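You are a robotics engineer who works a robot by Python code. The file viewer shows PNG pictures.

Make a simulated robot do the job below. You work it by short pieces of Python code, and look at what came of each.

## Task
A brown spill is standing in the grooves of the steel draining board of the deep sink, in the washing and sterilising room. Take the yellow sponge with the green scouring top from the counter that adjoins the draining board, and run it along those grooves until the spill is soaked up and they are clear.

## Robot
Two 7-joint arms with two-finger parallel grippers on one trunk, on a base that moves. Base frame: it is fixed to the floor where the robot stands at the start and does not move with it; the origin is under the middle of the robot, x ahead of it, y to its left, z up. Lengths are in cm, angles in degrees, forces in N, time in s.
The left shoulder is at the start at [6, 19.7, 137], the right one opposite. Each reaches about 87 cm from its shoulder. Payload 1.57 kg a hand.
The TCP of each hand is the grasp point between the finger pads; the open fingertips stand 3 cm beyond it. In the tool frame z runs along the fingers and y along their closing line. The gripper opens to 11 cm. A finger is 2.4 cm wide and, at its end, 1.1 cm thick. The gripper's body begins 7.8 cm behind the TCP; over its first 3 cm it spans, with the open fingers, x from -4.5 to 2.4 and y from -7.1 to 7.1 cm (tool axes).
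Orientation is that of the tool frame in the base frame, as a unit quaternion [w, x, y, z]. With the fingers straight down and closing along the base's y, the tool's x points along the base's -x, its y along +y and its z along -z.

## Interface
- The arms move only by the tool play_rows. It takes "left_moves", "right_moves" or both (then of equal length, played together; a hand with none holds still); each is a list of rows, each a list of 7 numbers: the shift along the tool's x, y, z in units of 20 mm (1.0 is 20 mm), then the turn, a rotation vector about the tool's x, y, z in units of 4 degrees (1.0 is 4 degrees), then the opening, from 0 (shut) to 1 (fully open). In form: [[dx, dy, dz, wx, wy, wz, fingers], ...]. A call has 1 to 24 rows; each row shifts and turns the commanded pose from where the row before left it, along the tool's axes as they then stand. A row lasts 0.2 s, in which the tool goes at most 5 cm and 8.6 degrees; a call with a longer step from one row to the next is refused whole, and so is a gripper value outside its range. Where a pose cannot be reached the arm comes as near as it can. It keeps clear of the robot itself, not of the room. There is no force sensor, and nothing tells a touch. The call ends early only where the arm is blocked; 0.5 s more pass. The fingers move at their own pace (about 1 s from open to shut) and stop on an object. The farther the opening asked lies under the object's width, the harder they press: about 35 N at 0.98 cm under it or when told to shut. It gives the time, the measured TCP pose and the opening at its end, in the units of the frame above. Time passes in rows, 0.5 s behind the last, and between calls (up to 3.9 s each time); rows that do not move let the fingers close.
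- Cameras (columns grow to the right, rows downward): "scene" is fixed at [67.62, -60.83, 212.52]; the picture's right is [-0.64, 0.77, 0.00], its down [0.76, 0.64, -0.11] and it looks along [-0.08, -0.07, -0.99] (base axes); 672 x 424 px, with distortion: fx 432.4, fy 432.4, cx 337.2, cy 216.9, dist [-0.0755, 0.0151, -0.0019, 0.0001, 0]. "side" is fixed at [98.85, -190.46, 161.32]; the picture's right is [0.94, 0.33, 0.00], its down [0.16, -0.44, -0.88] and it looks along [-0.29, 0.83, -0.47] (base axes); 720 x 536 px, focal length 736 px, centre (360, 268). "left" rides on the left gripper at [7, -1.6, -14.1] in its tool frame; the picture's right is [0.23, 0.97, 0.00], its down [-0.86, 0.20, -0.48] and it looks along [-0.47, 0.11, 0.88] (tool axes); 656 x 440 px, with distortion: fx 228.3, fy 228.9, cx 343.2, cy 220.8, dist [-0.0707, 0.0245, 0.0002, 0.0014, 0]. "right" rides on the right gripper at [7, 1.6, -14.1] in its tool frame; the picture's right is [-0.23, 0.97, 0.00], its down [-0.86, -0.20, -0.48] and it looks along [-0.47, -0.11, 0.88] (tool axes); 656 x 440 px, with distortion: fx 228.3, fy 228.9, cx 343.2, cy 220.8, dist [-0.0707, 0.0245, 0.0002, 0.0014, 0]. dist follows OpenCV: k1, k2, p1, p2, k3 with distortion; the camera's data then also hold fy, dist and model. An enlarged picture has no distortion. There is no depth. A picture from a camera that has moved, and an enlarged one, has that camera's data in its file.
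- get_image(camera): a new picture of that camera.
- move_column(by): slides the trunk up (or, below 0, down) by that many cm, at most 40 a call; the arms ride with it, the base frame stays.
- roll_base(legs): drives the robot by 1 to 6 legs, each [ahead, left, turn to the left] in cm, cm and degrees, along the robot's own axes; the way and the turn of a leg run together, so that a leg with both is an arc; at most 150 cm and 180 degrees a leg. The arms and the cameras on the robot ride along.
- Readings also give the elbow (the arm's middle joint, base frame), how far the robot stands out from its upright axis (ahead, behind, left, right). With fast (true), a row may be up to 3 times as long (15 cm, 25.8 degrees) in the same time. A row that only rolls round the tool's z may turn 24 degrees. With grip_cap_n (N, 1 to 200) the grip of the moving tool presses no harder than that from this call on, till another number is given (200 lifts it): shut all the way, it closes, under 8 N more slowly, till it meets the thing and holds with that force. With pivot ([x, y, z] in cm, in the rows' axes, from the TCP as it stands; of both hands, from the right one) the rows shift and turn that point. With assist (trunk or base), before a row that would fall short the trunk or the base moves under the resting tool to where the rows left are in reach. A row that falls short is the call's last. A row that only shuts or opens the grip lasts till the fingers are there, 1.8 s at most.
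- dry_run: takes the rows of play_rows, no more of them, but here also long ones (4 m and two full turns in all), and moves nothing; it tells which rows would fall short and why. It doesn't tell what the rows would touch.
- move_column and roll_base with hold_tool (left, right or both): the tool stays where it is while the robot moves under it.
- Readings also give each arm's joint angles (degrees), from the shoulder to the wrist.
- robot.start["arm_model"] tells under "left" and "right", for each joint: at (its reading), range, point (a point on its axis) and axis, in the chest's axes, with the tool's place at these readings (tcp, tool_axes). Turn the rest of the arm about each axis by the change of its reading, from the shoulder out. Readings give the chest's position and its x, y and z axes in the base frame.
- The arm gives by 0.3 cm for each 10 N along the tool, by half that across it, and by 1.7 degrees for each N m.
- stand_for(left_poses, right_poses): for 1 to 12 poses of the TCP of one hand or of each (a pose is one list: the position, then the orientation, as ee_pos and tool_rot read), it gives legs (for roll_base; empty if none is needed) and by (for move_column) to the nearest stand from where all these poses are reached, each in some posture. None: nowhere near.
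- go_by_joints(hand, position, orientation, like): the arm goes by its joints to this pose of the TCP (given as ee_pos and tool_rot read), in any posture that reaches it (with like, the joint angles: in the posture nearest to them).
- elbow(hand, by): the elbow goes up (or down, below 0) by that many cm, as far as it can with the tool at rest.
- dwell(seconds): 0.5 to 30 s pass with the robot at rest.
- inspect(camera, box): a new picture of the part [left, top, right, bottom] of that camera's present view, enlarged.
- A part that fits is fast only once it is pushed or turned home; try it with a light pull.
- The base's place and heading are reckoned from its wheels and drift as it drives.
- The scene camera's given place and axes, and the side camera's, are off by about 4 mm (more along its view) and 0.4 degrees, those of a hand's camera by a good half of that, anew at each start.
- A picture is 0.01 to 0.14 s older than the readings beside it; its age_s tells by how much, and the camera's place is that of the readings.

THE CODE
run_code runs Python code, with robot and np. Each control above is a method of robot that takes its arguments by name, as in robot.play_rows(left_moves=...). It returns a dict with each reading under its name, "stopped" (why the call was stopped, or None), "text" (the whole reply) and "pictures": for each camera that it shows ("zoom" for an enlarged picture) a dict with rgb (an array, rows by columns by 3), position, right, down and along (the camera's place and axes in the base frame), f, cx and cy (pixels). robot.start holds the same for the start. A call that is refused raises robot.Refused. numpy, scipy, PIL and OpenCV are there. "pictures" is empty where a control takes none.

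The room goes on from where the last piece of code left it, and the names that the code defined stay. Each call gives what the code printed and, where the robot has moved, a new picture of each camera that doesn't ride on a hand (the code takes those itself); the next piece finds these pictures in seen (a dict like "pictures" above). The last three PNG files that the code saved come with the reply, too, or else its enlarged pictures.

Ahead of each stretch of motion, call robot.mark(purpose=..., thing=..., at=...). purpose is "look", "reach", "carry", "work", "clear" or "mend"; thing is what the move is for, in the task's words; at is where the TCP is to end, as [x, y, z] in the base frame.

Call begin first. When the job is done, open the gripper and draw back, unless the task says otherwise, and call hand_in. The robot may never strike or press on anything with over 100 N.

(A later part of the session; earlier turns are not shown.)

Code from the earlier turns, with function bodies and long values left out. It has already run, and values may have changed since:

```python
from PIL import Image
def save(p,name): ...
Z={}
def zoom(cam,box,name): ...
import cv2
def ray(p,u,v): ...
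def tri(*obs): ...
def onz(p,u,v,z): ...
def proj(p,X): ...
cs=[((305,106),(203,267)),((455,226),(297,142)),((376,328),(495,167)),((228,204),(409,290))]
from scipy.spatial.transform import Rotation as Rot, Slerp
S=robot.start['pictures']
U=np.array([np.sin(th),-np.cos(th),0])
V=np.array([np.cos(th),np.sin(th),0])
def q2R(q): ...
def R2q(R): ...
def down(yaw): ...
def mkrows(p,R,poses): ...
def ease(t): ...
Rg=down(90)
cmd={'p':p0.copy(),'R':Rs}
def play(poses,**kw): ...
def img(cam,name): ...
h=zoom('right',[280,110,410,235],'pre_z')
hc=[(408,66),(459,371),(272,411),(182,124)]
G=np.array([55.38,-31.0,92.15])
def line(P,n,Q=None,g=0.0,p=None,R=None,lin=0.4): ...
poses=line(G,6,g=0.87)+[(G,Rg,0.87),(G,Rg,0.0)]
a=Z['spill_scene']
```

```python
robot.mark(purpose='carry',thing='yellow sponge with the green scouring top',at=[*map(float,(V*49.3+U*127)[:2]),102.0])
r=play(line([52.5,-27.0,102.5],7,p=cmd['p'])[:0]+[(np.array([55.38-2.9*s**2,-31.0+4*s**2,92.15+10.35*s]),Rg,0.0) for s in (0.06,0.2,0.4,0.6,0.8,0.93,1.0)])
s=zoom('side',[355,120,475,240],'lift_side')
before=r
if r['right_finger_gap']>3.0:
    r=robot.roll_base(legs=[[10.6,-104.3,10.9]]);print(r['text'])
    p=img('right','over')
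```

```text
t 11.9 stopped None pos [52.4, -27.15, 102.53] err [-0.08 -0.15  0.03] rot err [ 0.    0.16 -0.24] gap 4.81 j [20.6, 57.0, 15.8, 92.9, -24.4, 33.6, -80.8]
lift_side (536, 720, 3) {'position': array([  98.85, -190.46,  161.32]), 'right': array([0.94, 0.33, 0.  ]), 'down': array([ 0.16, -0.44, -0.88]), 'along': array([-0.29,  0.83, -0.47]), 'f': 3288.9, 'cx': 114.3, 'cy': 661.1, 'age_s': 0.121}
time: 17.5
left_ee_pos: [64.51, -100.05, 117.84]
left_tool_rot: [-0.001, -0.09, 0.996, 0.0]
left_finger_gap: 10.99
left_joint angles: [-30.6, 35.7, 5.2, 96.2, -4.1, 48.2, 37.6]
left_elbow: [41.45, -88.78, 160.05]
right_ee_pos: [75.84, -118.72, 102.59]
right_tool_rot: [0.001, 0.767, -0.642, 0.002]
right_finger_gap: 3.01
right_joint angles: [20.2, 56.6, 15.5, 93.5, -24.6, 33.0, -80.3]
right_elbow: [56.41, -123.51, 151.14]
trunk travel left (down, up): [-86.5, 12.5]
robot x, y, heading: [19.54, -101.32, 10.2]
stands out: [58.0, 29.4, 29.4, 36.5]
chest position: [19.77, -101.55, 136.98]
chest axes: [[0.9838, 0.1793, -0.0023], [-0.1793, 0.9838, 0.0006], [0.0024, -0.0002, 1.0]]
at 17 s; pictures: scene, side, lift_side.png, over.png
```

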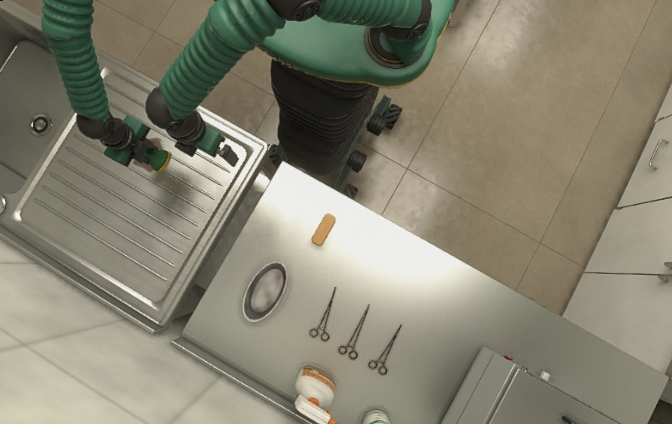

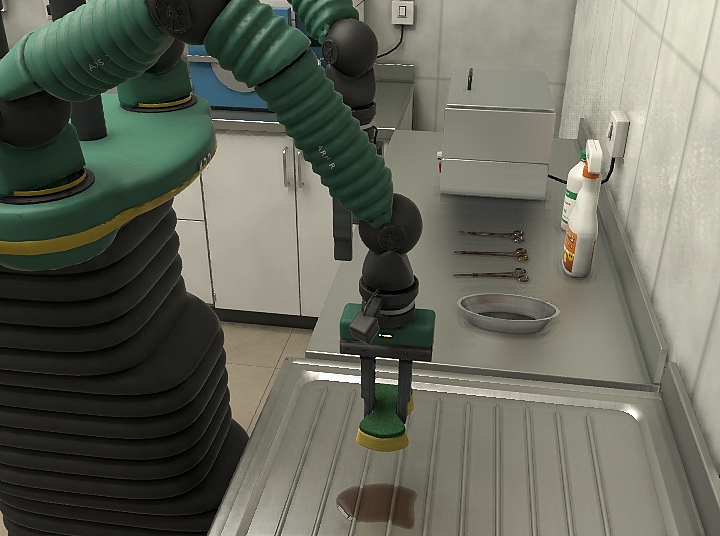

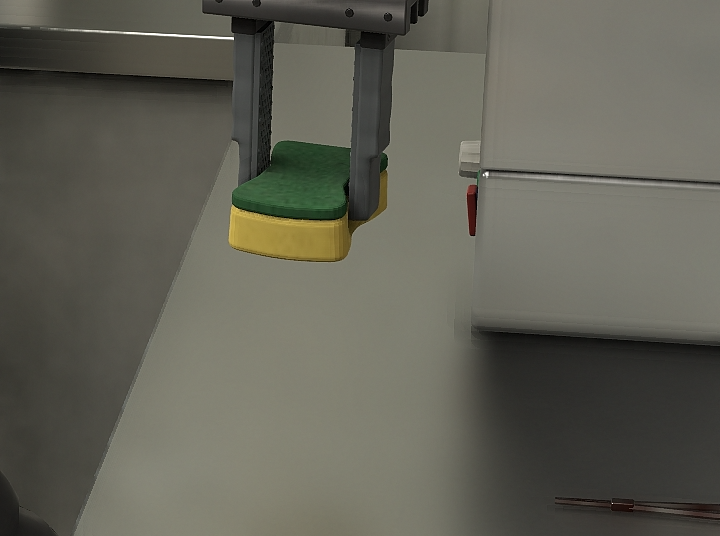

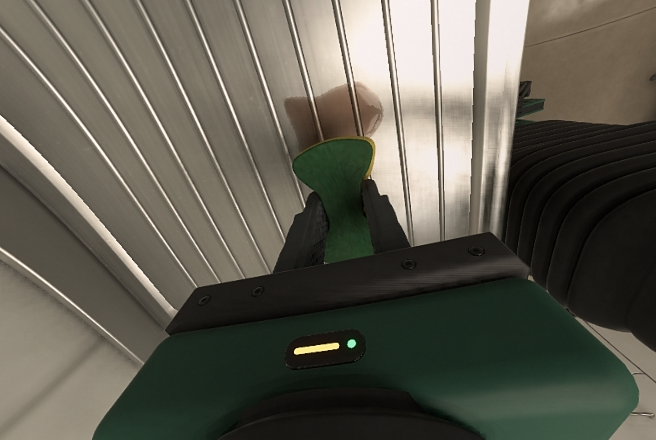

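```python
s=zoom('side',[320,350,460,470],'held_side')
h=zoom('right',[250,50,430,200],'over_z')
sc=zoom('scene',[100,110,200,195],'held_scene')
print(r['right_ee_pos'])
```

```text
held_side (536, 720, 3) {'position': array([  98.85, -190.46,  161.32]), 'right': array([0.94, 0.33, 0.  ]), 'down': array([ 0.16, -0.44, -0.88]), 'along': array([-0.29,  0.83, -0.47]), 'f': 3288.9, 'cx': 226.0, 'cy': -366.3, 'age_s': 0.107}
over_z (444, 656, 3) {'position': array([  75.75, -125.96,  116.64]), 'right': array([-1.  ,  0.05, -0.  ]), 'down': array([0.05, 0.88, 0.48]), 'along': array([ 0.03,  0.47, -0.88]), 'f': 645.1, 'cx': 338.5, 'cy': 502.3, 'age_s': 0.094}
held_scene (422, 672, 3) {'position': array([ 67.62, -60.83, 212.52]), 'right': array([-0.64,  0.77,  0.  ]), 'down': array([ 0.76,  0.64, -0.11]), 'along': array([-0.08, -0.07, -0.99]), 'f': 2088.6, 'cx': 1257.8, 'cy': 528.3, 'age_s': 0.112}
[75.84, -118.72, 102.59]
at 17 s; pictures: held_side.png, over_z.png, held_scene.png
```

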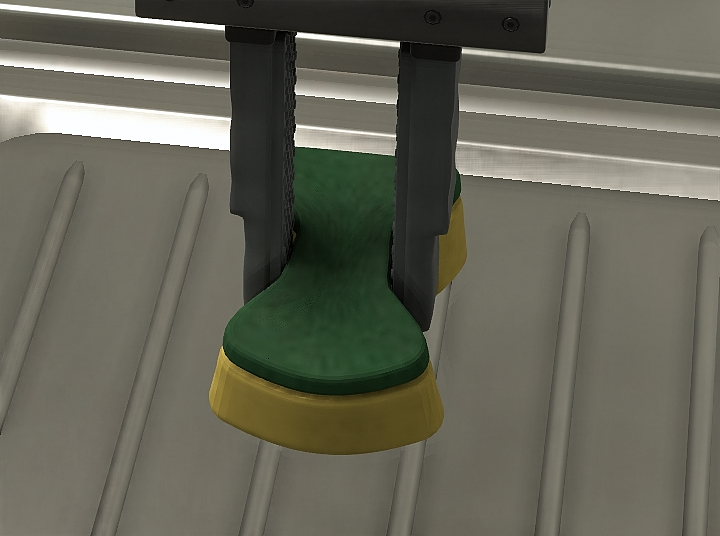

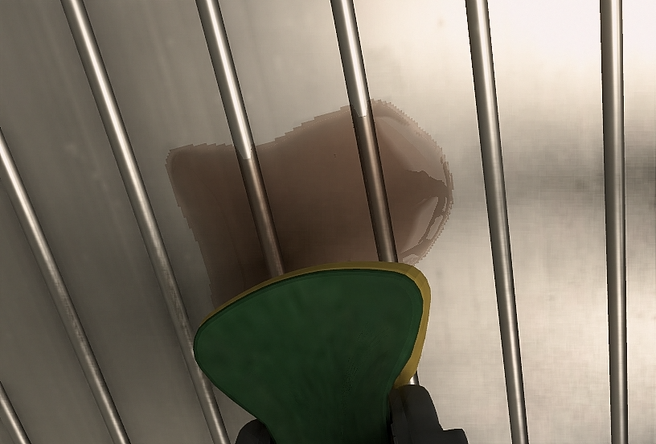

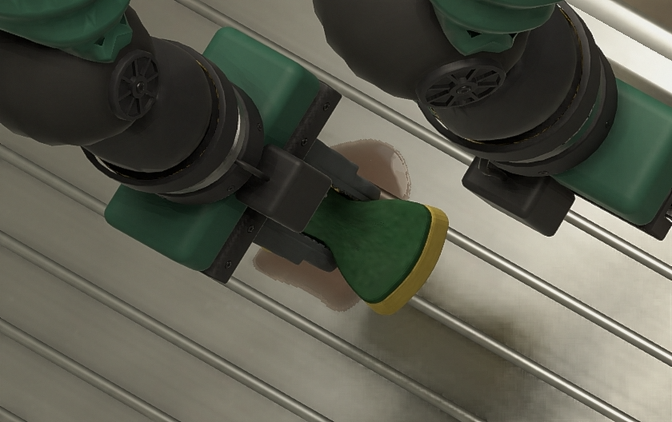

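```python
ribs={1:[(611,5),(620,435)],2:[(477,5),(518,435)],3:[(343,5),(388,250)],4:[(208,5),(277,268)],5:[(73,5),(185,330)]}
for z in (89.0,89.5,90.0):
    print(z,[[ (round(onz(h,*uv,z)@V,2),round(onz(h,*uv,z)@U,1)) for uv in L] for k,L in ribs.items()])
for uv in [(168,152),(380,100),(452,185),(365,116),(246,158)]:
    X=onz(h,*uv,89.6);print(uv,'u %.1f v %.1f'%(X@U,X@V))
T=np.array(r['right_ee_pos']);RT=q2R(r['right_tool_rot'])
print('tcp u,v',T@U,T@V, 'yaw',np.degrees(np.arctan2(*(RT.apply([1,0,0])[[1,0]]))))
# rail screws: tool coordinates from the earlier side picture, then now
ps=Z['pre_side'];T0=np.array([55.31,-31.49,99.92]);R00=q2R([-0.001,-0.707,0.708,-0.001])
def onplane(p,uv,P,n):
    o,d=ray(p,*uv);return o+d*((P-o)@n)/(d@n)
for uv,uv2 in [((355,53),(433,17)),((401,58),(511,24))]:
    X=onplane(ps,uv,T0+R00.apply([2.2,0,0]),R00.apply([1,0,0]));loc=R00.inv().apply(X-T0)
    print(loc,'pred',proj(s,T+RT.apply(loc)),'seen',uv2)
# finger tip corner
print('tip pred',proj(s,T+RT.apply([1.2,-2.6,3])),proj(s,T+RT.apply([1.2,2.6,3])),proj(s,T+RT.apply([-1.2,-2.6,3])))
print('sponge bottom front',[proj(s,T+RT.apply([5.0,0,dz])) for dz in (3.5,4,4.5)])
print('box top front scene', proj(sc,T+RT.apply([-1.2,-2.6,3])),proj(sc,T+RT.apply([-1.2,2.6,3])),proj(sc,T+RT.apply([-4.75,0,4.1])))
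```

```text
89.0 [[(np.float64(41.23), np.float64(139.9)), (np.float64(41.49), np.float64(123.6))], [(np.float64(45.69), np.float64(141.0)), (np.float64(46.05), np.float64(124.7))], [(np.float64(50.17), np.float64(142.1)), (np.float64(50.26), np.float64(134.0))], [(np.float64(54.68), np.float64(143.2)), (np.float64(54.79), np.float64(134.4))], [(np.float64(59.19), np.float64(144.3)), (np.float64(59.3), np.float64(132.9))]]
89.5 [[(np.float64(41.41), np.float64(139.9)), (np.float64(41.67), np.float64(123.9))], [(np.float64(45.79), np.float64(140.9)), (np.float64(46.15), np.float64(125.0))], [(np.float64(50.19), np.float64(142.0)), (np.float64(50.27), np.float64(134.0))], [(np.float64(54.61), np.float64(143.1)), (np.float64(54.72), np.float64(134.4))], [(np.float64(59.05), np.float64(144.2)), (np.float64(59.15), np.float64(133.0))]]
90.0 [[(np.float64(41.59), np.float64(139.8)), (np.float64(41.85), np.float64(124.1))], [(np.float64(45.9), np.float64(140.9)), (np.float64(46.24), np.float64(125.2))], [(np.float64(50.21), np.float64(141.9)), (np.float64(50.29), np.float64(134.1))], [(np.float64(54.55), np.float64(143.0)), (np.float64(54.66), np.float64(134.5))], [(np.float64(58.91), np.float64(144.1)), (np.float64(59.01), np.float64(133.1))]]
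(168, 152) u 139.3 v 57.5
(380, 100) u 139.0 v 49.5
(452, 185) u 135.7 v 47.5
(365, 116) u 138.7 v 50.2
(246, 158) u 138.4 v 54.7
tcp u,v 130.64495508150378 52.70711253476006 yaw -79.86063778128458
[ 2.2  -2.54 -8.41] pred [386.37  17.96] seen (433, 17)
[ 2.2  -4.65 -8.41] pred [465.26  25.18] seen (511, 24)
tip pred [383.73 330.03] [204.41 311.1 ] [393.51 277.13]
sponge bottom front [array([273.97, 422.54]), array([273.85, 436.44]), array([273.74, 450.26])]
box top front scene [354.1  248.74] [404.67 169.13] [441.45 245.02]
at 17 s; pictures: none, as the robot has not moved
```

```python
off=U*0.3+V*1.35
for dz in (-0.3,0,0.3):
    o=off+[0,0,dz]
    print(dz,'screw',proj(s,T+o+RT.apply([2.2,-4.65,-8.41])),'tip',proj(s,T+o+RT.apply([1.2,-2.6,3])),proj(s,T+o+RT.apply([0,-2.6,3])),'face',[proj(s,T+o+RT.apply([5.0,0,d])) for d in (4,4.5)])
s2=zoom('side',[385,395,430,445],'tip_side')
print([proj(s2,T+off+RT.apply([x,-2.6,3])) for x in(1.2,-1.2)])
s3=zoom('side',[345,470,425,536],'rib_side')
print([proj(s3,V*v+U*139+[0,0,z]) for v in (51.55,) for z in (89.3,89.6)],[proj(s3,V*v+U*139+[0,0,89.3]) for v in (51.15,51.95)])
```

```text
-0.3 screw [514.58  45.48] tip [429.43 349.87] [433.89 322.82] face [array([320.44, 457.17]), array([320.2 , 470.98])]
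0 screw [515.05  36.15] tip [429.74 341.64] [434.2  314.64] face [array([320.58, 448.88]), array([320.35, 462.73])]
0.3 screw [515.52  26.78] tip [430.05 333.38] [434.51 306.43] face [array([320.73, 440.56]), array([320.49, 454.46])]
tip_side (536, 720, 3) {'position': array([  98.85, -190.46,  161.32]), 'right': array([0.94, 0.33, 0.  ]), 'down': array([ 0.16, -0.44, -0.88]), 'along': array([-0.29,  0.83, -0.47]), 'f': 7893.4, 'cx': -149.2, 'cy': -1361.4, 'age_s': 0.107}
[array([339.78, 337.65]), array([360.95, 209.49])]
rib_side (536, 720, 3) {'position': array([  98.85, -190.46,  161.32]), 'right': array([0.94, 0.33, 0.  ]), 'down': array([ 0.16, -0.44, -0.88]), 'along': array([-0.29,  0.83, -0.47]), 'f': 5979.8, 'cx': 157.0, 'cy': -1640.5, 'age_s': 0.107}
[array([138.6 , 415.72]), array([138.57, 401.8 ])] [array([113.25, 412.68]), array([163.97, 418.76])]
at 17 s; pictures: tip_side.png, rib_side.png
```

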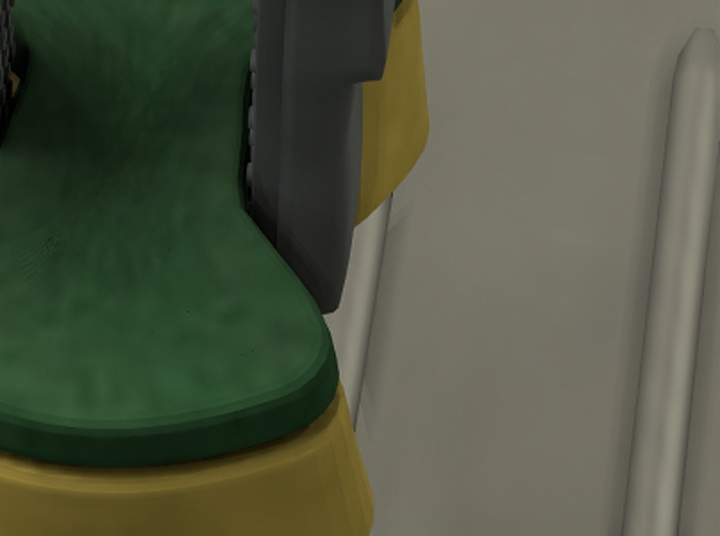

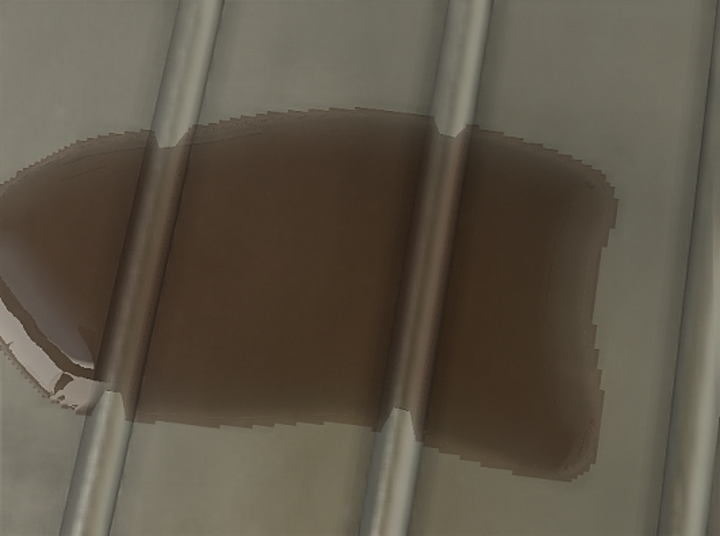

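```python
cmd['p']=T.copy();cmd['R']=RT
a2=np.radians(9.85);U2=np.array([np.sin(a2),-np.cos(a2),0]);V2=np.array([np.cos(a2),np.sin(a2),0])
O=U*135+V*52.5
def B(du,dv,z): return O+U2*du+V2*dv+np.array([0,0,z])
Rw=down(99.85);GO=0.38
A0=B(-8.8,-4.25,92.95)
robot.mark(purpose='carry',thing='yellow sponge with the green scouring top',at=[*map(float,A0)])
sl=Slerp([0,1],Rot.concatenate([RT,Rw]));poses=[]
for sxy,sz in [(0.12,0.06),(0.36,0.2),(0.62,0.4),(0.83,0.6),(0.95,0.77),(1,0.89),(1,0.96),(1,1)]:
    P=T+(A0-T)*sxy;P[2]=T[2]+(A0[2]-T[2])*sz;poses.append((P,sl(sxy),GO))
r=play(poses,grip_cap_n=25)
s=zoom('side',[290,430,430,536],'touch_side');p=img('right','touch')
```

```text
t 19.3 stopped None pos [70.79, -115.17, 93.33] err [ 0.05 -0.07  0.38] rot err [-0.15 -0.18  0.29] gap 4.37 j [11.0, 66.5, 8.6, 97.7, -27.3, 17.7, -71.1]
touch_side (536, 720, 3) {'position': array([  98.85, -190.46,  161.32]), 'right': array([0.94, 0.33, 0.  ]), 'down': array([ 0.16, -0.44, -0.88]), 'along': array([-0.29,  0.83, -0.47]), 'f': 3723.3, 'cx': 360.0, 'cy': -819.2, 'age_s': 0.112}
at 19 s; pictures: scene, side, touch_side.png, touch.png
```

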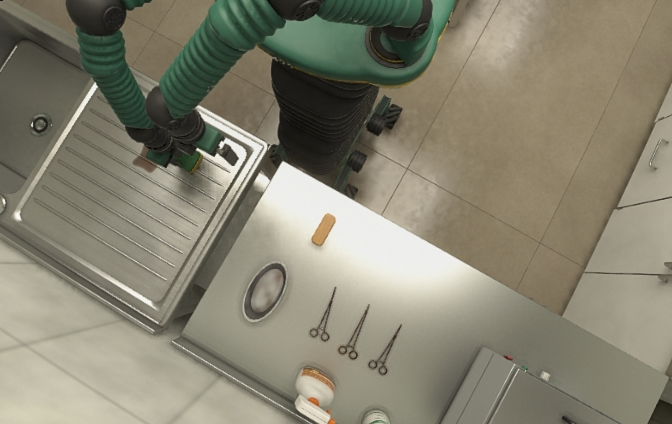

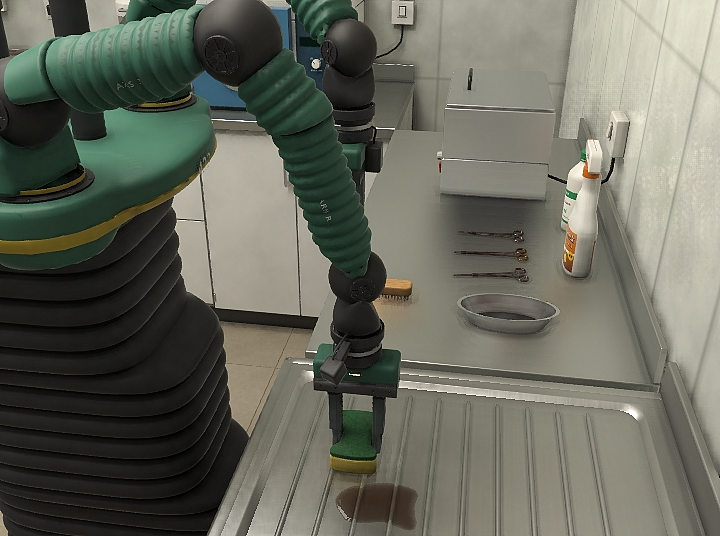

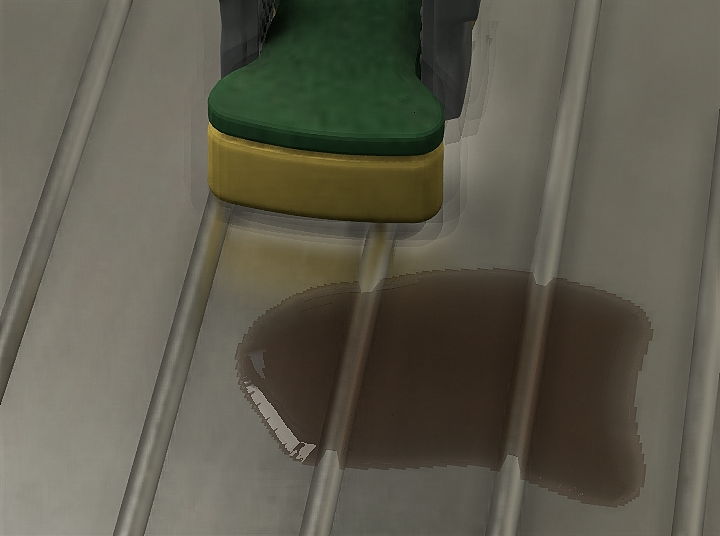

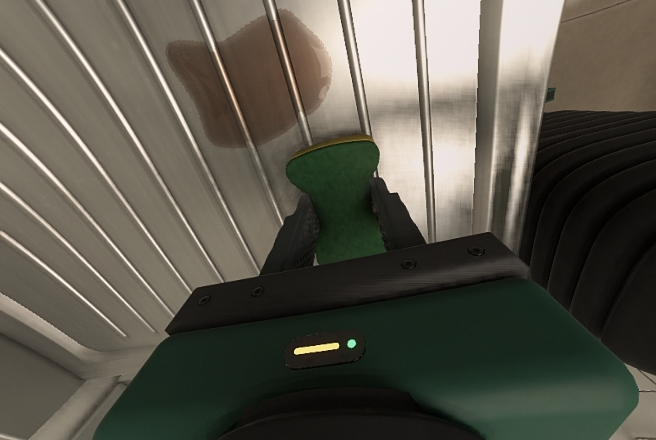

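```python
A1=B(10,-4.25,92.98)
robot.mark(purpose='work',thing='brown spill in the grooves of the draining board',at=[*map(float,A1)])
r=play(line(A1,18,g=GO,lin=0.7))
s=zoom('side',[290,430,430,536],'A_side');sc=zoom('scene',[100,110,200,195],'A_scene');p=img('right','A_hand')
```

```text
t 23.4 stopped None pos [74.0, -133.56, 93.31] err [0.04 0.06 0.33] rot err [ 0.18 -0.15 -0.19] gap 4.38 j [38.4, 71.8, 15.3, 84.2, -31.4, 28.1, -94.5]
A_side (536, 720, 3) {'position': array([  98.85, -190.46,  161.32]), 'right': array([0.94, 0.33, 0.  ]), 'down': array([ 0.16, -0.44, -0.88]), 'along': array([-0.29,  0.83, -0.47]), 'f': 3723.3, 'cx': 360.0, 'cy': -819.2, 'age_s': 0.106}
A_scene (422, 672, 3) {'position': array([ 67.62, -60.83, 212.52]), 'right': array([-0.64,  0.77,  0.  ]), 'down': array([ 0.76,  0.64, -0.11]), 'along': array([-0.08, -0.07, -0.99]), 'f': 2088.6, 'cx': 1257.8, 'cy': 528.3, 'age_s': 0.111}
at 23 s; pictures: scene, side, A_side.png, A_scene.png, A_hand.png
```

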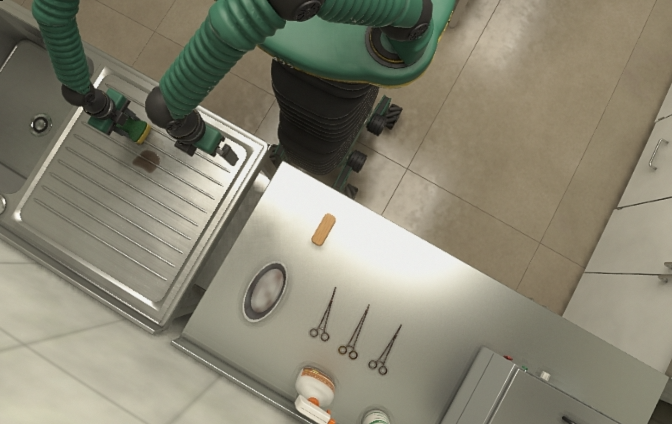

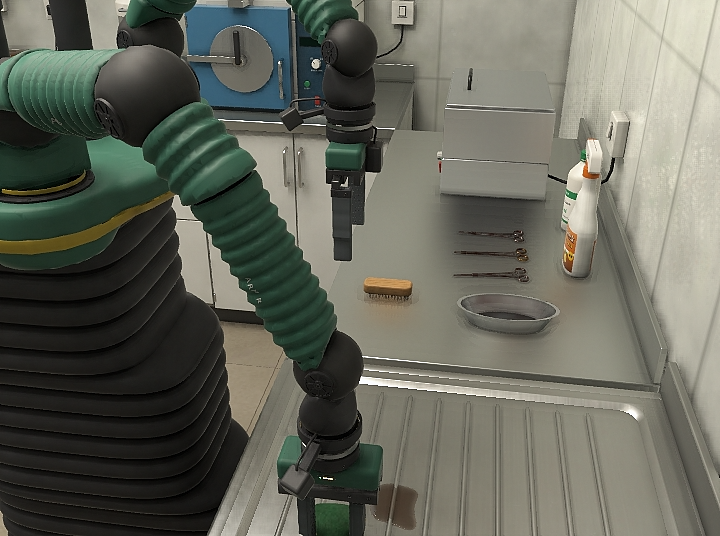

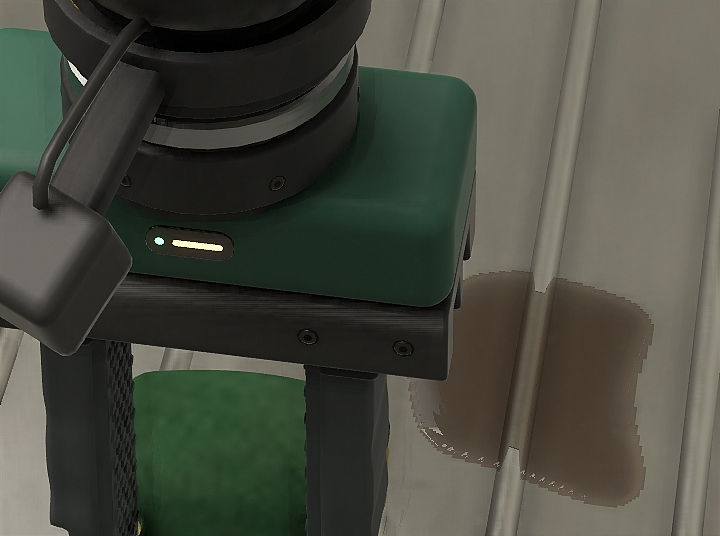

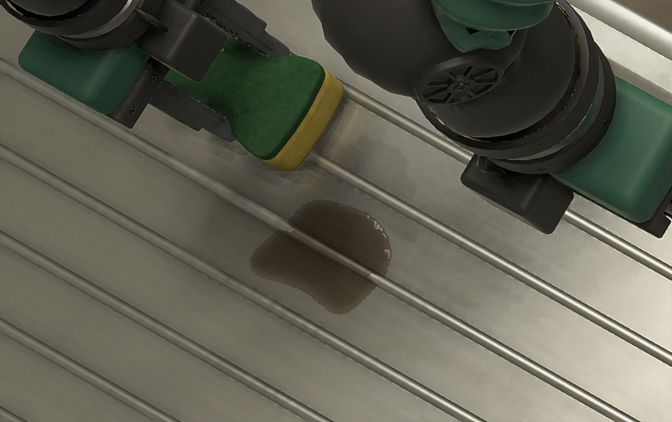

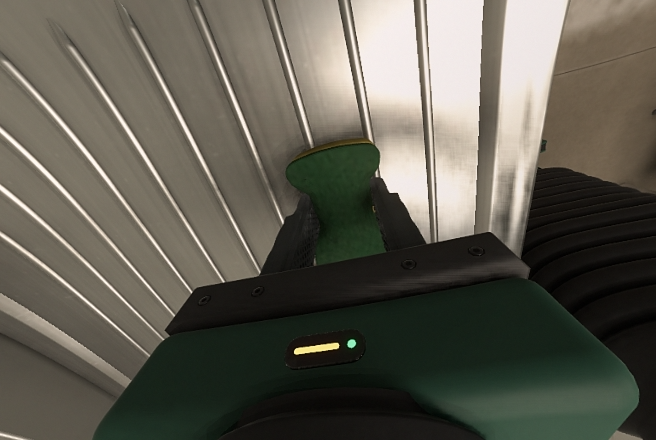

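```python
def hop(du,v0,v1,z0=92.98,z1=92.98):
    return [(B(du,v0+(v1-v0)*f,z0+(z1-z0)*f+dz),Rw,GO) for f,dz in [(0.0,0.8),(0.2,1.5),(0.55,1.7),(0.88,1.4),(1,0.7),(1,0.1)]]
B1=B(-8.8,0,92.98)
robot.mark(purpose='work',thing='brown spill in the grooves of the draining board',at=[*map(float,B1)])
r=play(hop(10,-4.25,0)+line(B1,18,g=GO,p=B(10,0,92.98),lin=0.7))
s=zoom('side',[290,430,430,536],'B_side');p=img('right','B_hand')
```

```text
t 28.6 stopped None pos [74.98, -114.7, 93.19] err [ 0.05 -0.33  0.21] rot err [-0.15 -0.18 -0.19] gap 4.38 j [12.8, 70.6, 12.5, 86.2, -28.2, 26.1, -72.1]
B_side (536, 720, 3) {'position': array([  98.85, -190.46,  161.32]), 'right': array([0.94, 0.33, 0.  ]), 'down': array([ 0.16, -0.44, -0.88]), 'along': array([-0.29,  0.83, -0.47]), 'f': 3723.3, 'cx': 360.0, 'cy': -819.2, 'age_s': 0.1}
at 29 s; pictures: scene, side, B_side.png, B_hand.png
```

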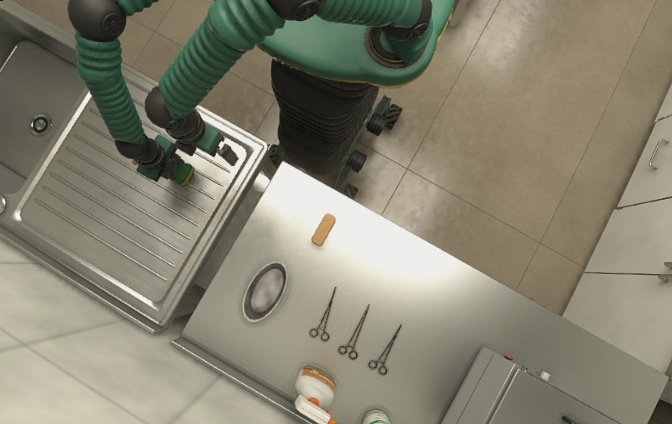

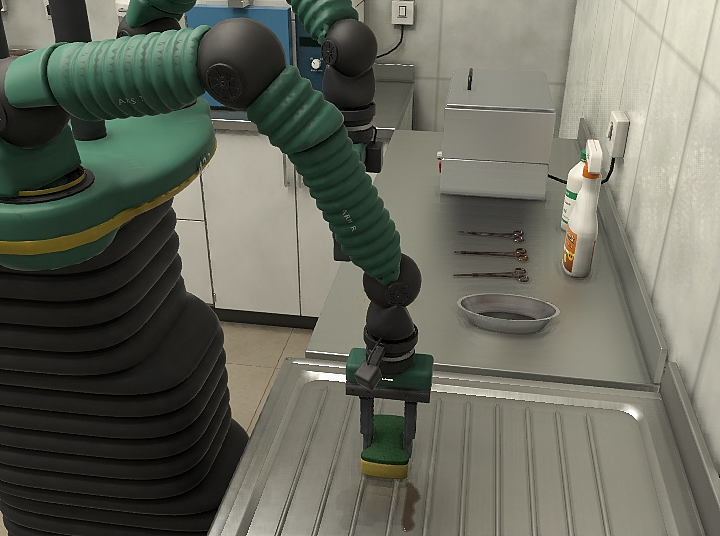

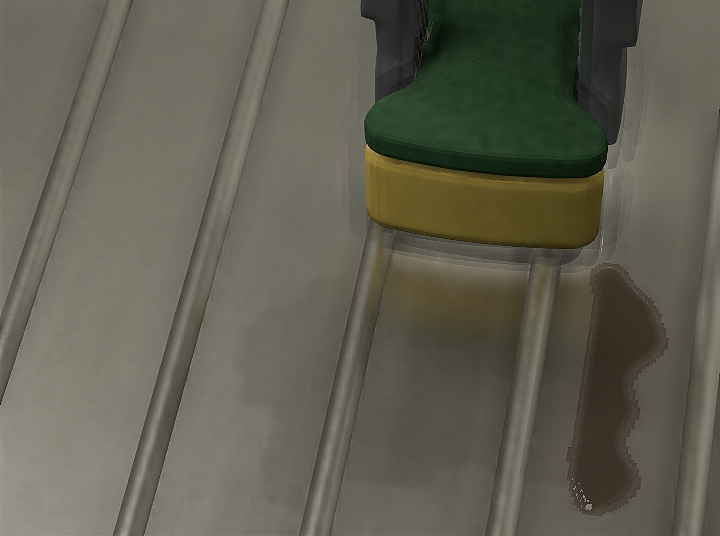

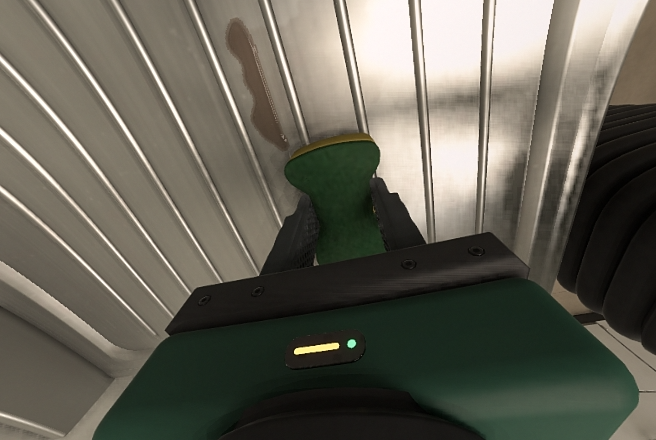

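```python
C1=B(10,4.4,92.9)
robot.mark(purpose='work',thing='brown spill in the grooves of the draining board',at=[*map(float,C1)])
r=play(hop(-8.8,0,4.4,92.98,92.9)+line(C1,18,g=GO,p=B(-8.8,4.4,92.9),lin=0.7))
s=zoom('side',[290,430,430,536],'C_side');sc=zoom('scene',[100,110,200,195],'C_scene');p=img('right','C_hand')
```

```text
t 33.8 stopped None pos [82.57, -132.06, 93.23] err [0.09 0.08 0.33] rot err [ 0.34 -0.13 -0.19] gap 4.38 j [32.7, 83.3, 19.2, 55.6, -27.1, 44.7, -99.7]
C_side (536, 720, 3) {'position': array([  98.85, -190.46,  161.32]), 'right': array([0.94, 0.33, 0.  ]), 'down': array([ 0.16, -0.44, -0.88]), 'along': array([-0.29,  0.83, -0.47]), 'f': 3723.3, 'cx': 360.0, 'cy': -819.2, 'age_s': 0.11}
C_scene (422, 672, 3) {'position': array([ 67.62, -60.83, 212.52]), 'right': array([-0.64,  0.77,  0.  ]), 'down': array([ 0.76,  0.64, -0.11]), 'along': array([-0.08, -0.07, -0.99]), 'f': 2088.6, 'cx': 1257.8, 'cy': 528.3, 'age_s': 0.114}
at 34 s; pictures: scene, side, C_side.png, C_scene.png, C_hand.png
```

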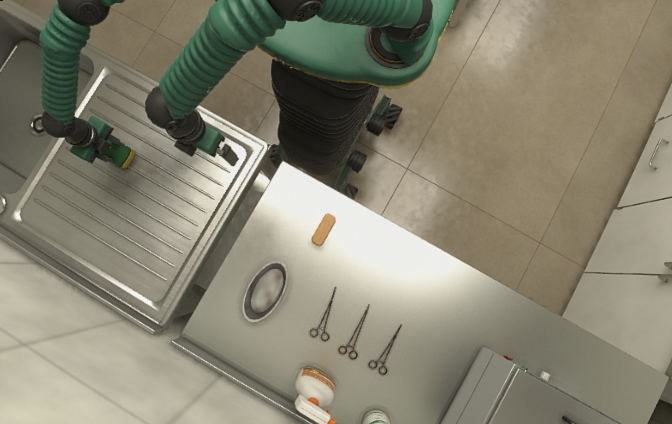

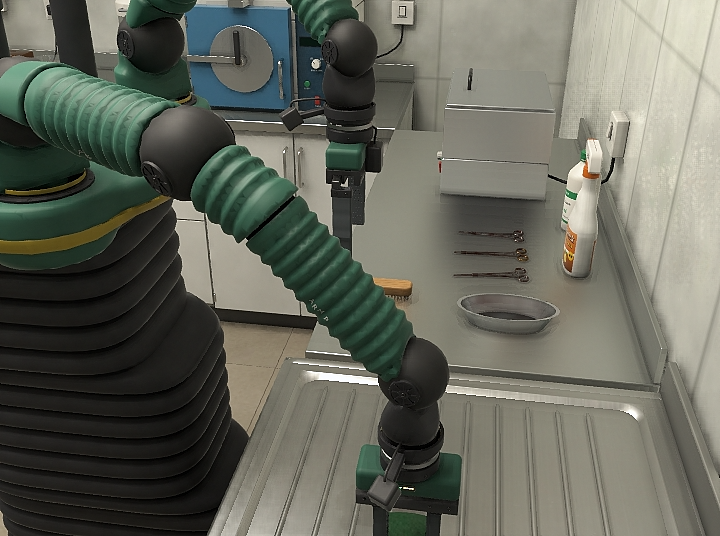

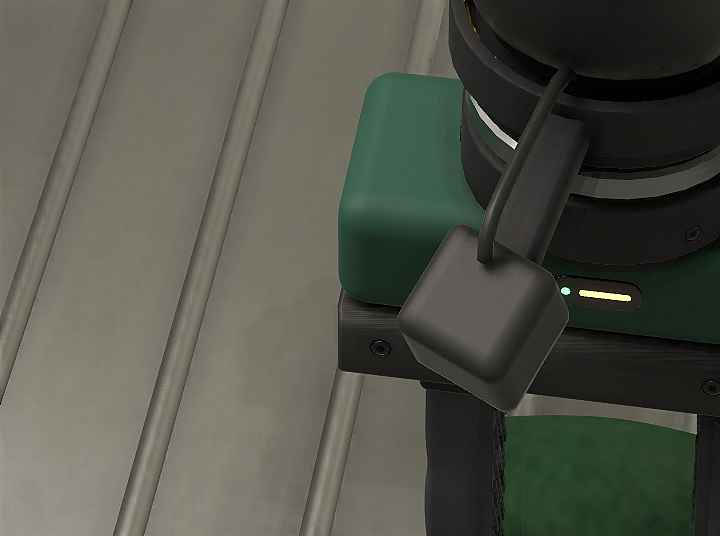

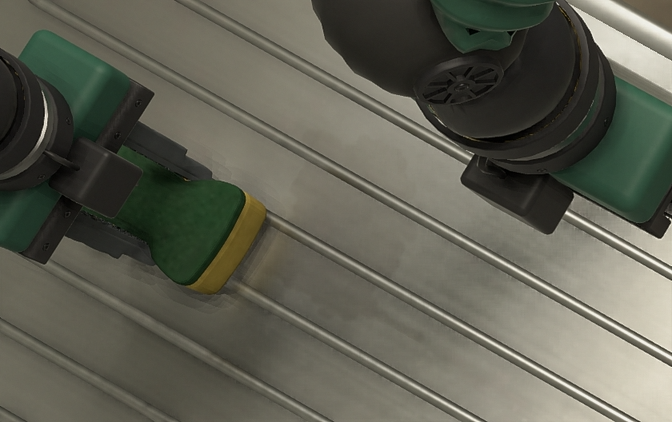

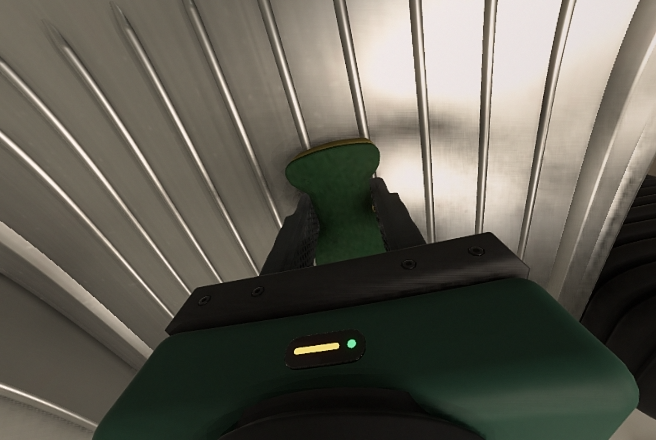

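```python
K=B(-7.5,-4.5,102.5);Rk=down(90)
robot.mark(purpose='carry',thing='yellow sponge with the green scouring top',at=[*map(float,K)])
sl=Slerp([0,1],Rot.concatenate([Rw,Rk]));poses=[];c0=cmd['p'].copy()
for sxy,sz in [(0,0.1),(0.02,0.27),(0.08,0.46),(0.19,0.64),(0.34,0.79),(0.51,0.9),(0.68,0.97),(0.83,1),(0.94,1),(1,1)]:
    P=c0+(K-c0)*sxy;P[2]=c0[2]+(K[2]-c0[2])*sz;poses.append((P,sl(sxy),GO))
r=play(poses)
s=zoom('side',[290,430,450,536],'D_side');sc=zoom('scene',[80,90,220,210],'D_scene');h=zoom('right',[170,0,450,190],'D_hand')
```

```text
t 36.7 stopped None pos [70.63, -116.5, 102.54] err [-0.09 -0.08  0.04] rot err [-0.   -0.16  0.16] gap 4.34 j [15.9, 51.0, 12.6, 106.8, -24.2, 24.4, -65.6]
D_side (536, 720, 3) {'position': array([  98.85, -190.46,  161.32]), 'right': array([0.94, 0.33, 0.  ]), 'down': array([ 0.16, -0.44, -0.88]), 'along': array([-0.29,  0.83, -0.47]), 'f': 3313.5, 'cx': 315.0, 'cy': -670.0, 'age_s': 0.122}
D_scene (422, 672, 3) {'position': array([ 67.62, -60.83, 212.52]), 'right': array([-0.64,  0.77,  0.  ]), 'down': array([ 0.76,  0.64, -0.11]), 'along': array([-0.08, -0.07, -0.99]), 'f': 1475.4, 'cx': 989.7, 'cy': 445.4, 'age_s': 0.093}
D_hand (444, 656, 3) {'position': array([  69.12, -123.56,  116.64]), 'right': array([-0.97,  0.23, -0.  ]), 'down': array([0.2 , 0.85, 0.48]), 'along': array([ 0.11,  0.47, -0.88]), 'f': 502.5, 'cx': 406.4, 'cy': 511.6, 'age_s': 0.109}
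at 37 s; pictures: scene, side, D_side.png, D_scene.png, D_hand.png
```

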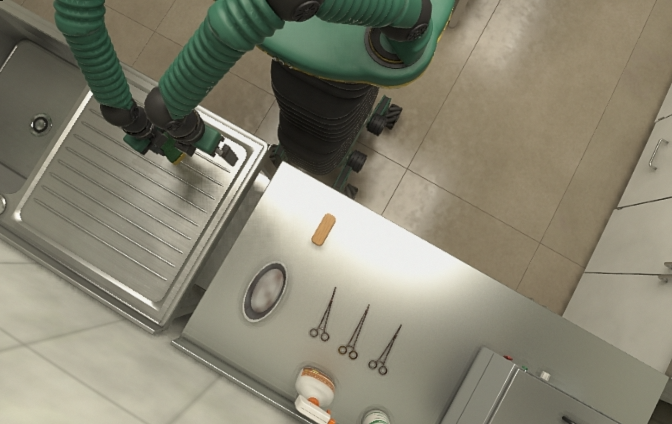

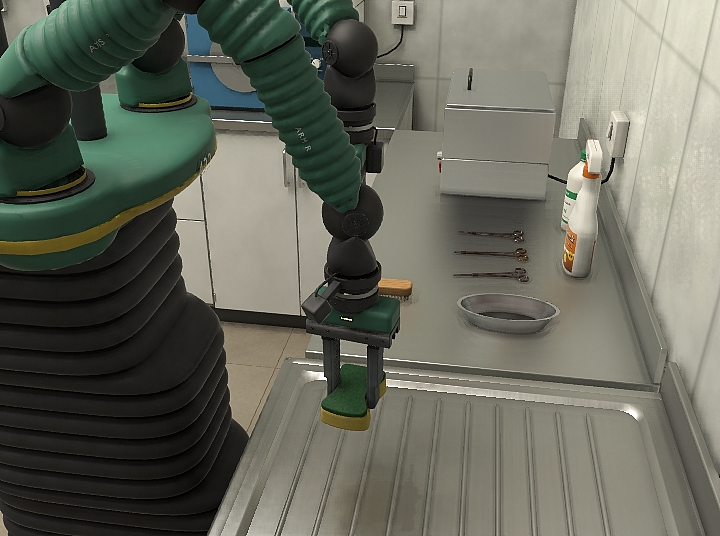

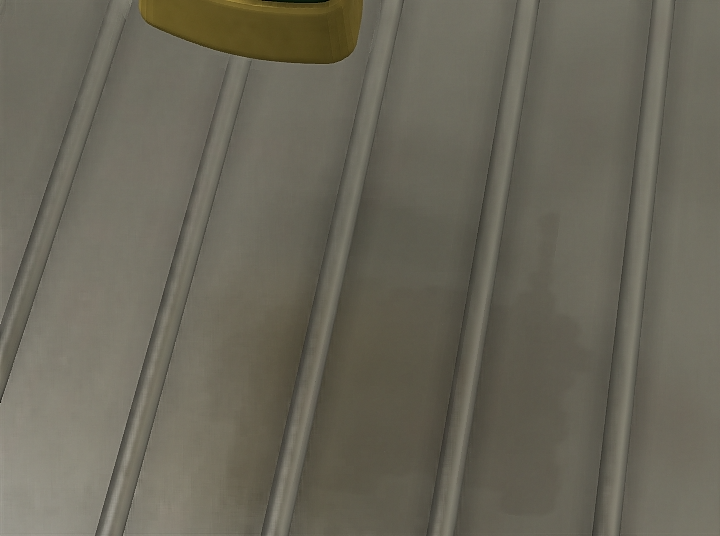

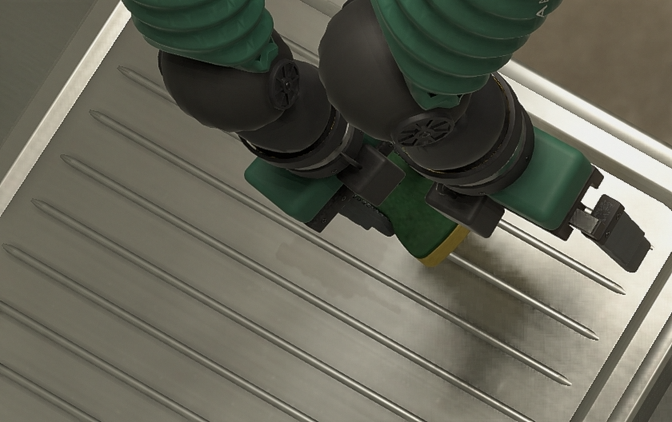

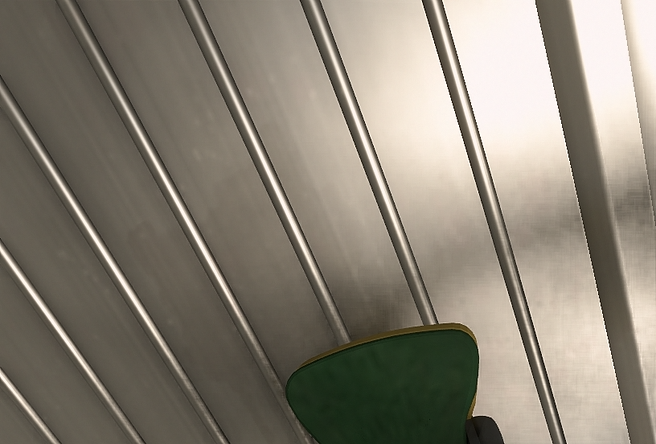

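```python
def enh(p,name,box=None):
    a=np.asarray(p['rgb']).astype(float)
    if box: a=a[box[1]:box[3],box[0]:box[2]]
    a=cv2.GaussianBlur(a,(0,0),1.5);m=np.median(a,(0,1))
    return np.clip((a-m)*5+128,0,255).astype(np.uint8)
Image.fromarray(np.hstack([enh(Z['B_side'],''),enh(Z['C_side'],''),enh(Z['D_side'],'')])).resize((1620,402)).save('e1.png')
Image.fromarray(np.hstack([enh(Z['C_scene'],''),enh(Z['D_scene'],'')])).save('e2.png')
```

```text
at 37 s; pictures: e1.png, e2.png
```

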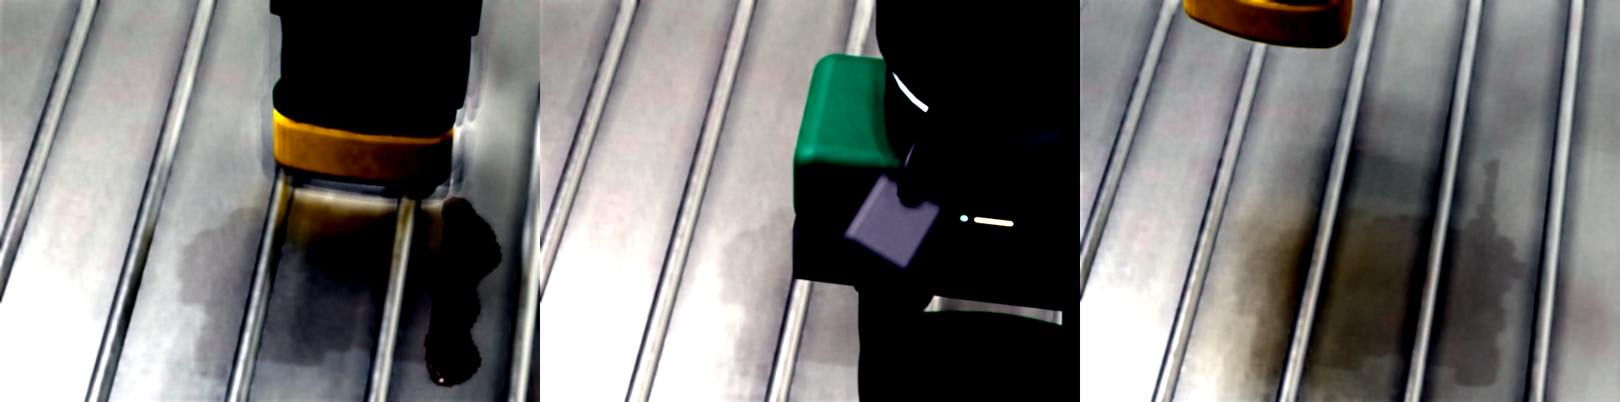

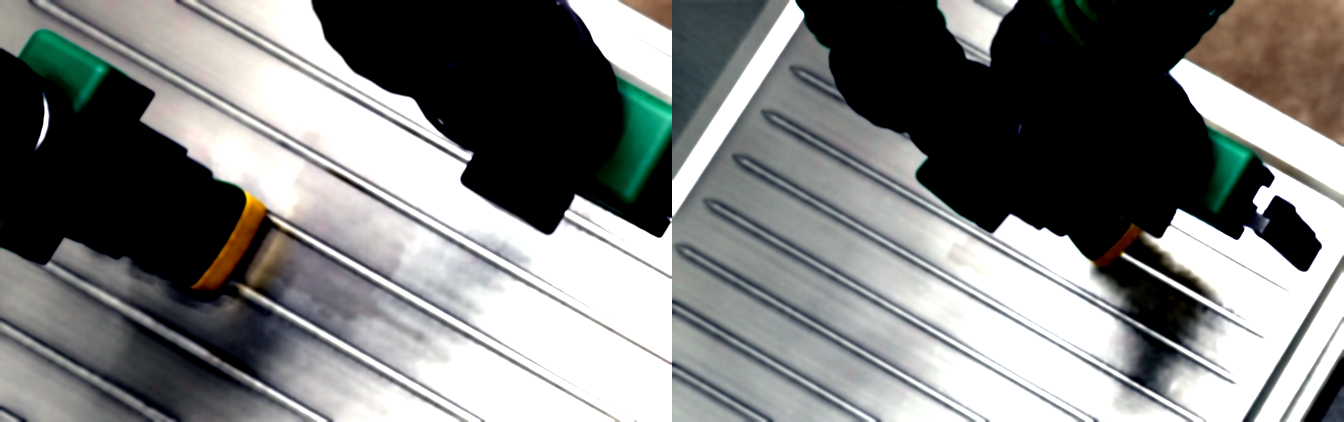

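```python
r=robot.dwell(seconds=8);print(r['time'],r['right_finger_gap'])
s=zoom('side',[290,430,450,536],'E_side')
for n in('D_side','E_side'):
    a=np.asarray(Z[n]['rgb']).astype(float);print(n,a[380:480,505:545].mean((0,1)),a[380:480,575:595].mean((0,1)),a[380:480,660:700].mean((0,1)))
Image.fromarray(np.hstack([enh(Z['D_side'],''),enh(Z['E_side'],'')])).save('e1.png')
```

```text
44.7 4.34
E_side (536, 720, 3) {'position': array([  98.85, -190.46,  161.32]), 'right': array([0.94, 0.33, 0.  ]), 'down': array([ 0.16, -0.44, -0.88]), 'along': array([-0.29,  0.83, -0.47]), 'f': 3313.5, 'cx': 315.0, 'cy': -670.0, 'age_s': 0.112}
D_side [92.17 88.24 75.83] [97.6  94.72 83.12] [109.76 105.56  92.93]
E_side [94.76 91.06 78.51] [97.64 94.84 83.13] [109.78 105.57  92.98]
at 45 s; pictures: scene, side, E_side.png, e1.png
```

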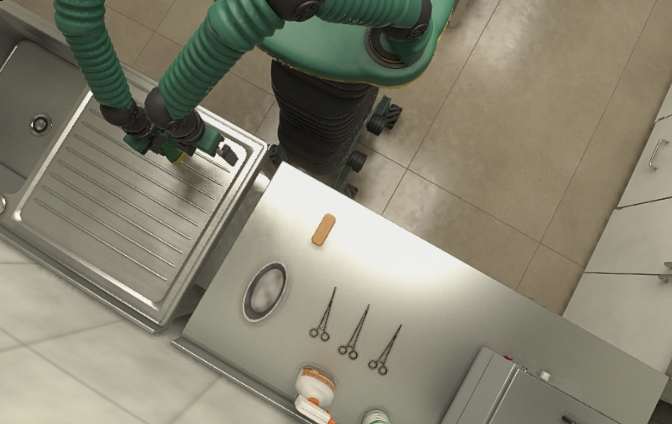

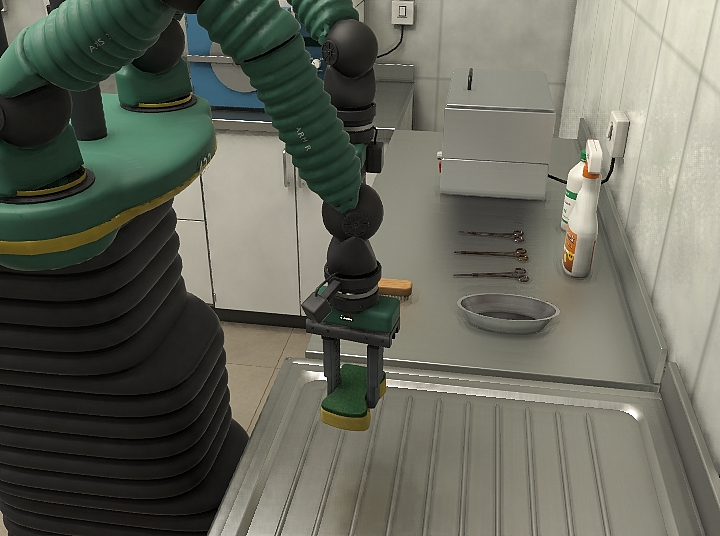

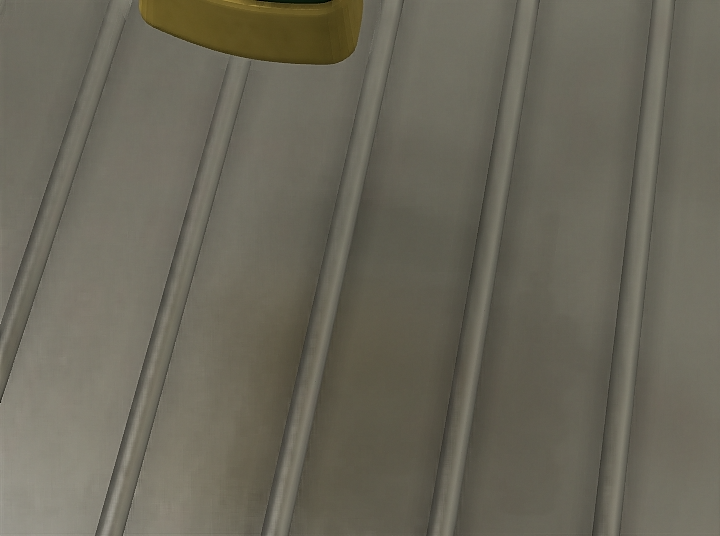

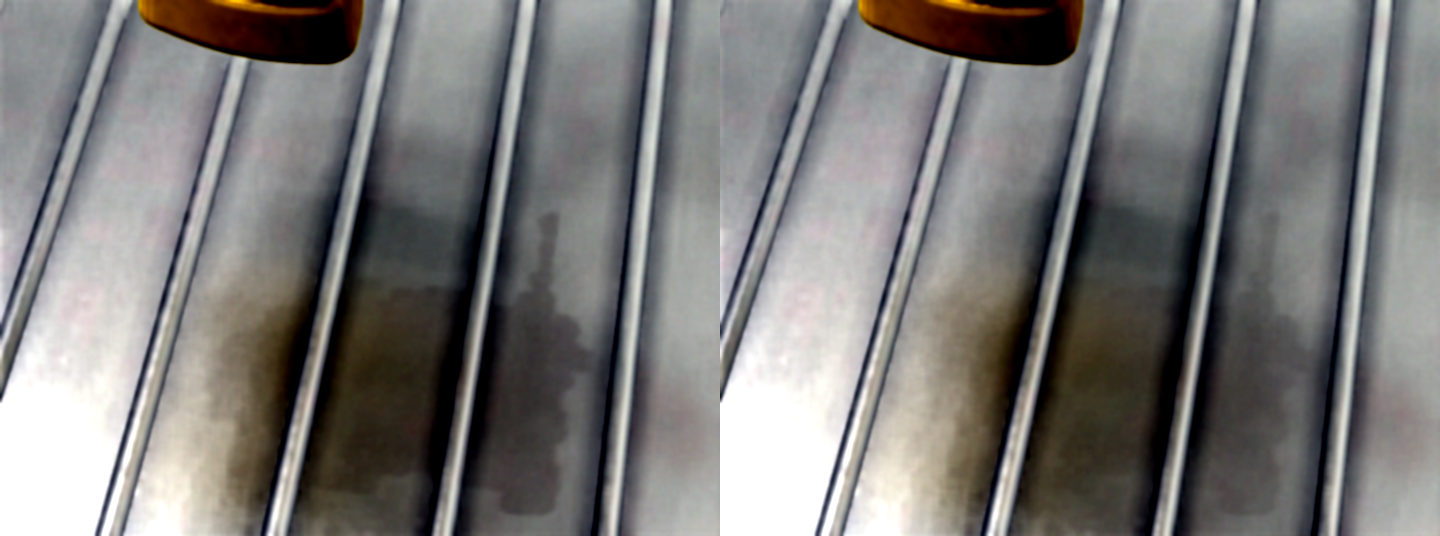

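```python
robot.mark(purpose='carry',thing='yellow sponge with the green scouring top',at=[55.35,-31.1,92.25])
r=robot.roll_base(legs=[[-0.4,87.5,0]]);print(r['text'])
T=np.array(r['right_ee_pos']);RT=q2R(r['right_tool_rot'])
s=zoom('side',[355,120,475,240],'back_side');sc=zoom('scene',[400,250,510,345],'back_scene');b=zoom('scene',[0,40,290,340],'board2')
print('screws pred',proj(s,T+RT.apply([2.2,-4.65,-8.41])),proj(s,T+RT.apply([2.2,4.65,-8.41])),'tip',proj(s,T+RT.apply([1.2,-3.3,3])))
```

```text
time: 49.2
left_ee_pos: [48.04, -14.42, 117.73]
left_tool_rot: [0.0, -0.093, 0.996, -0.001]
left_finger_gap: 10.99
left_joint angles: [-30.9, 36.0, 5.2, 95.8, -4.1, 48.4, 37.8]
left_elbow: [24.87, -3.53, 160.09]
right_ee_pos: [54.25, -30.72, 102.67]
right_tool_rot: [0.0, 0.711, -0.704, 0.001]
right_finger_gap: 4.34
right_joint angles: [16.0, 51.1, 12.6, 106.7, -24.2, 24.4, -65.7]
right_elbow: [39.28, -36.3, 153.41]
trunk travel left (down, up): [-86.5, 12.5]
robot x, y, heading: [2.92, -16.29, 10.7]
stands out: [53.6, 29.7, 29.2, 32.7]
chest position: [3.31, -15.89, 136.9]
chest axes: [[0.9825, 0.1862, -0.0024], [-0.1862, 0.9825, -0.0026], [0.0019, 0.003, 1.0]]
back_side (536, 720, 3) {'position': array([  98.85, -190.46,  161.32]), 'right': array([0.94, 0.33, 0.  ]), 'down': array([ 0.16, -0.44, -0.88]), 'along': array([-0.29,  0.83, -0.47]), 'f': 3288.9, 'cx': 114.3, 'cy': 661.1, 'age_s': 0.109}
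back_scene (422, 672, 3) {'position': array([ 67.62, -60.83, 212.52]), 'right': array([-0.64,  0.77,  0.  ]), 'down': array([ 0.76,  0.64, -0.11]), 'along': array([-0.08, -0.07, -0.99]), 'f': 1871.4, 'cx': -181.7, 'cy': -143.9, 'age_s': 0.114}
board2 (422, 672, 3) {'position': array([ 67.62, -60.83, 212.52]), 'right': array([-0.64,  0.77,  0.  ]), 'down': array([ 0.76,  0.64, -0.11]), 'along': array([-0.08, -0.07, -0.99]), 'f': 577.6, 'cx': 486.6, 'cy': 248.2, 'age_s': 0.114}
screws pred [404.55  36.16] [228.91  18.79] tip [375.6  239.17]
at 49 s; pictures: scene, side, back_side.png, back_scene.png, board2.png
```

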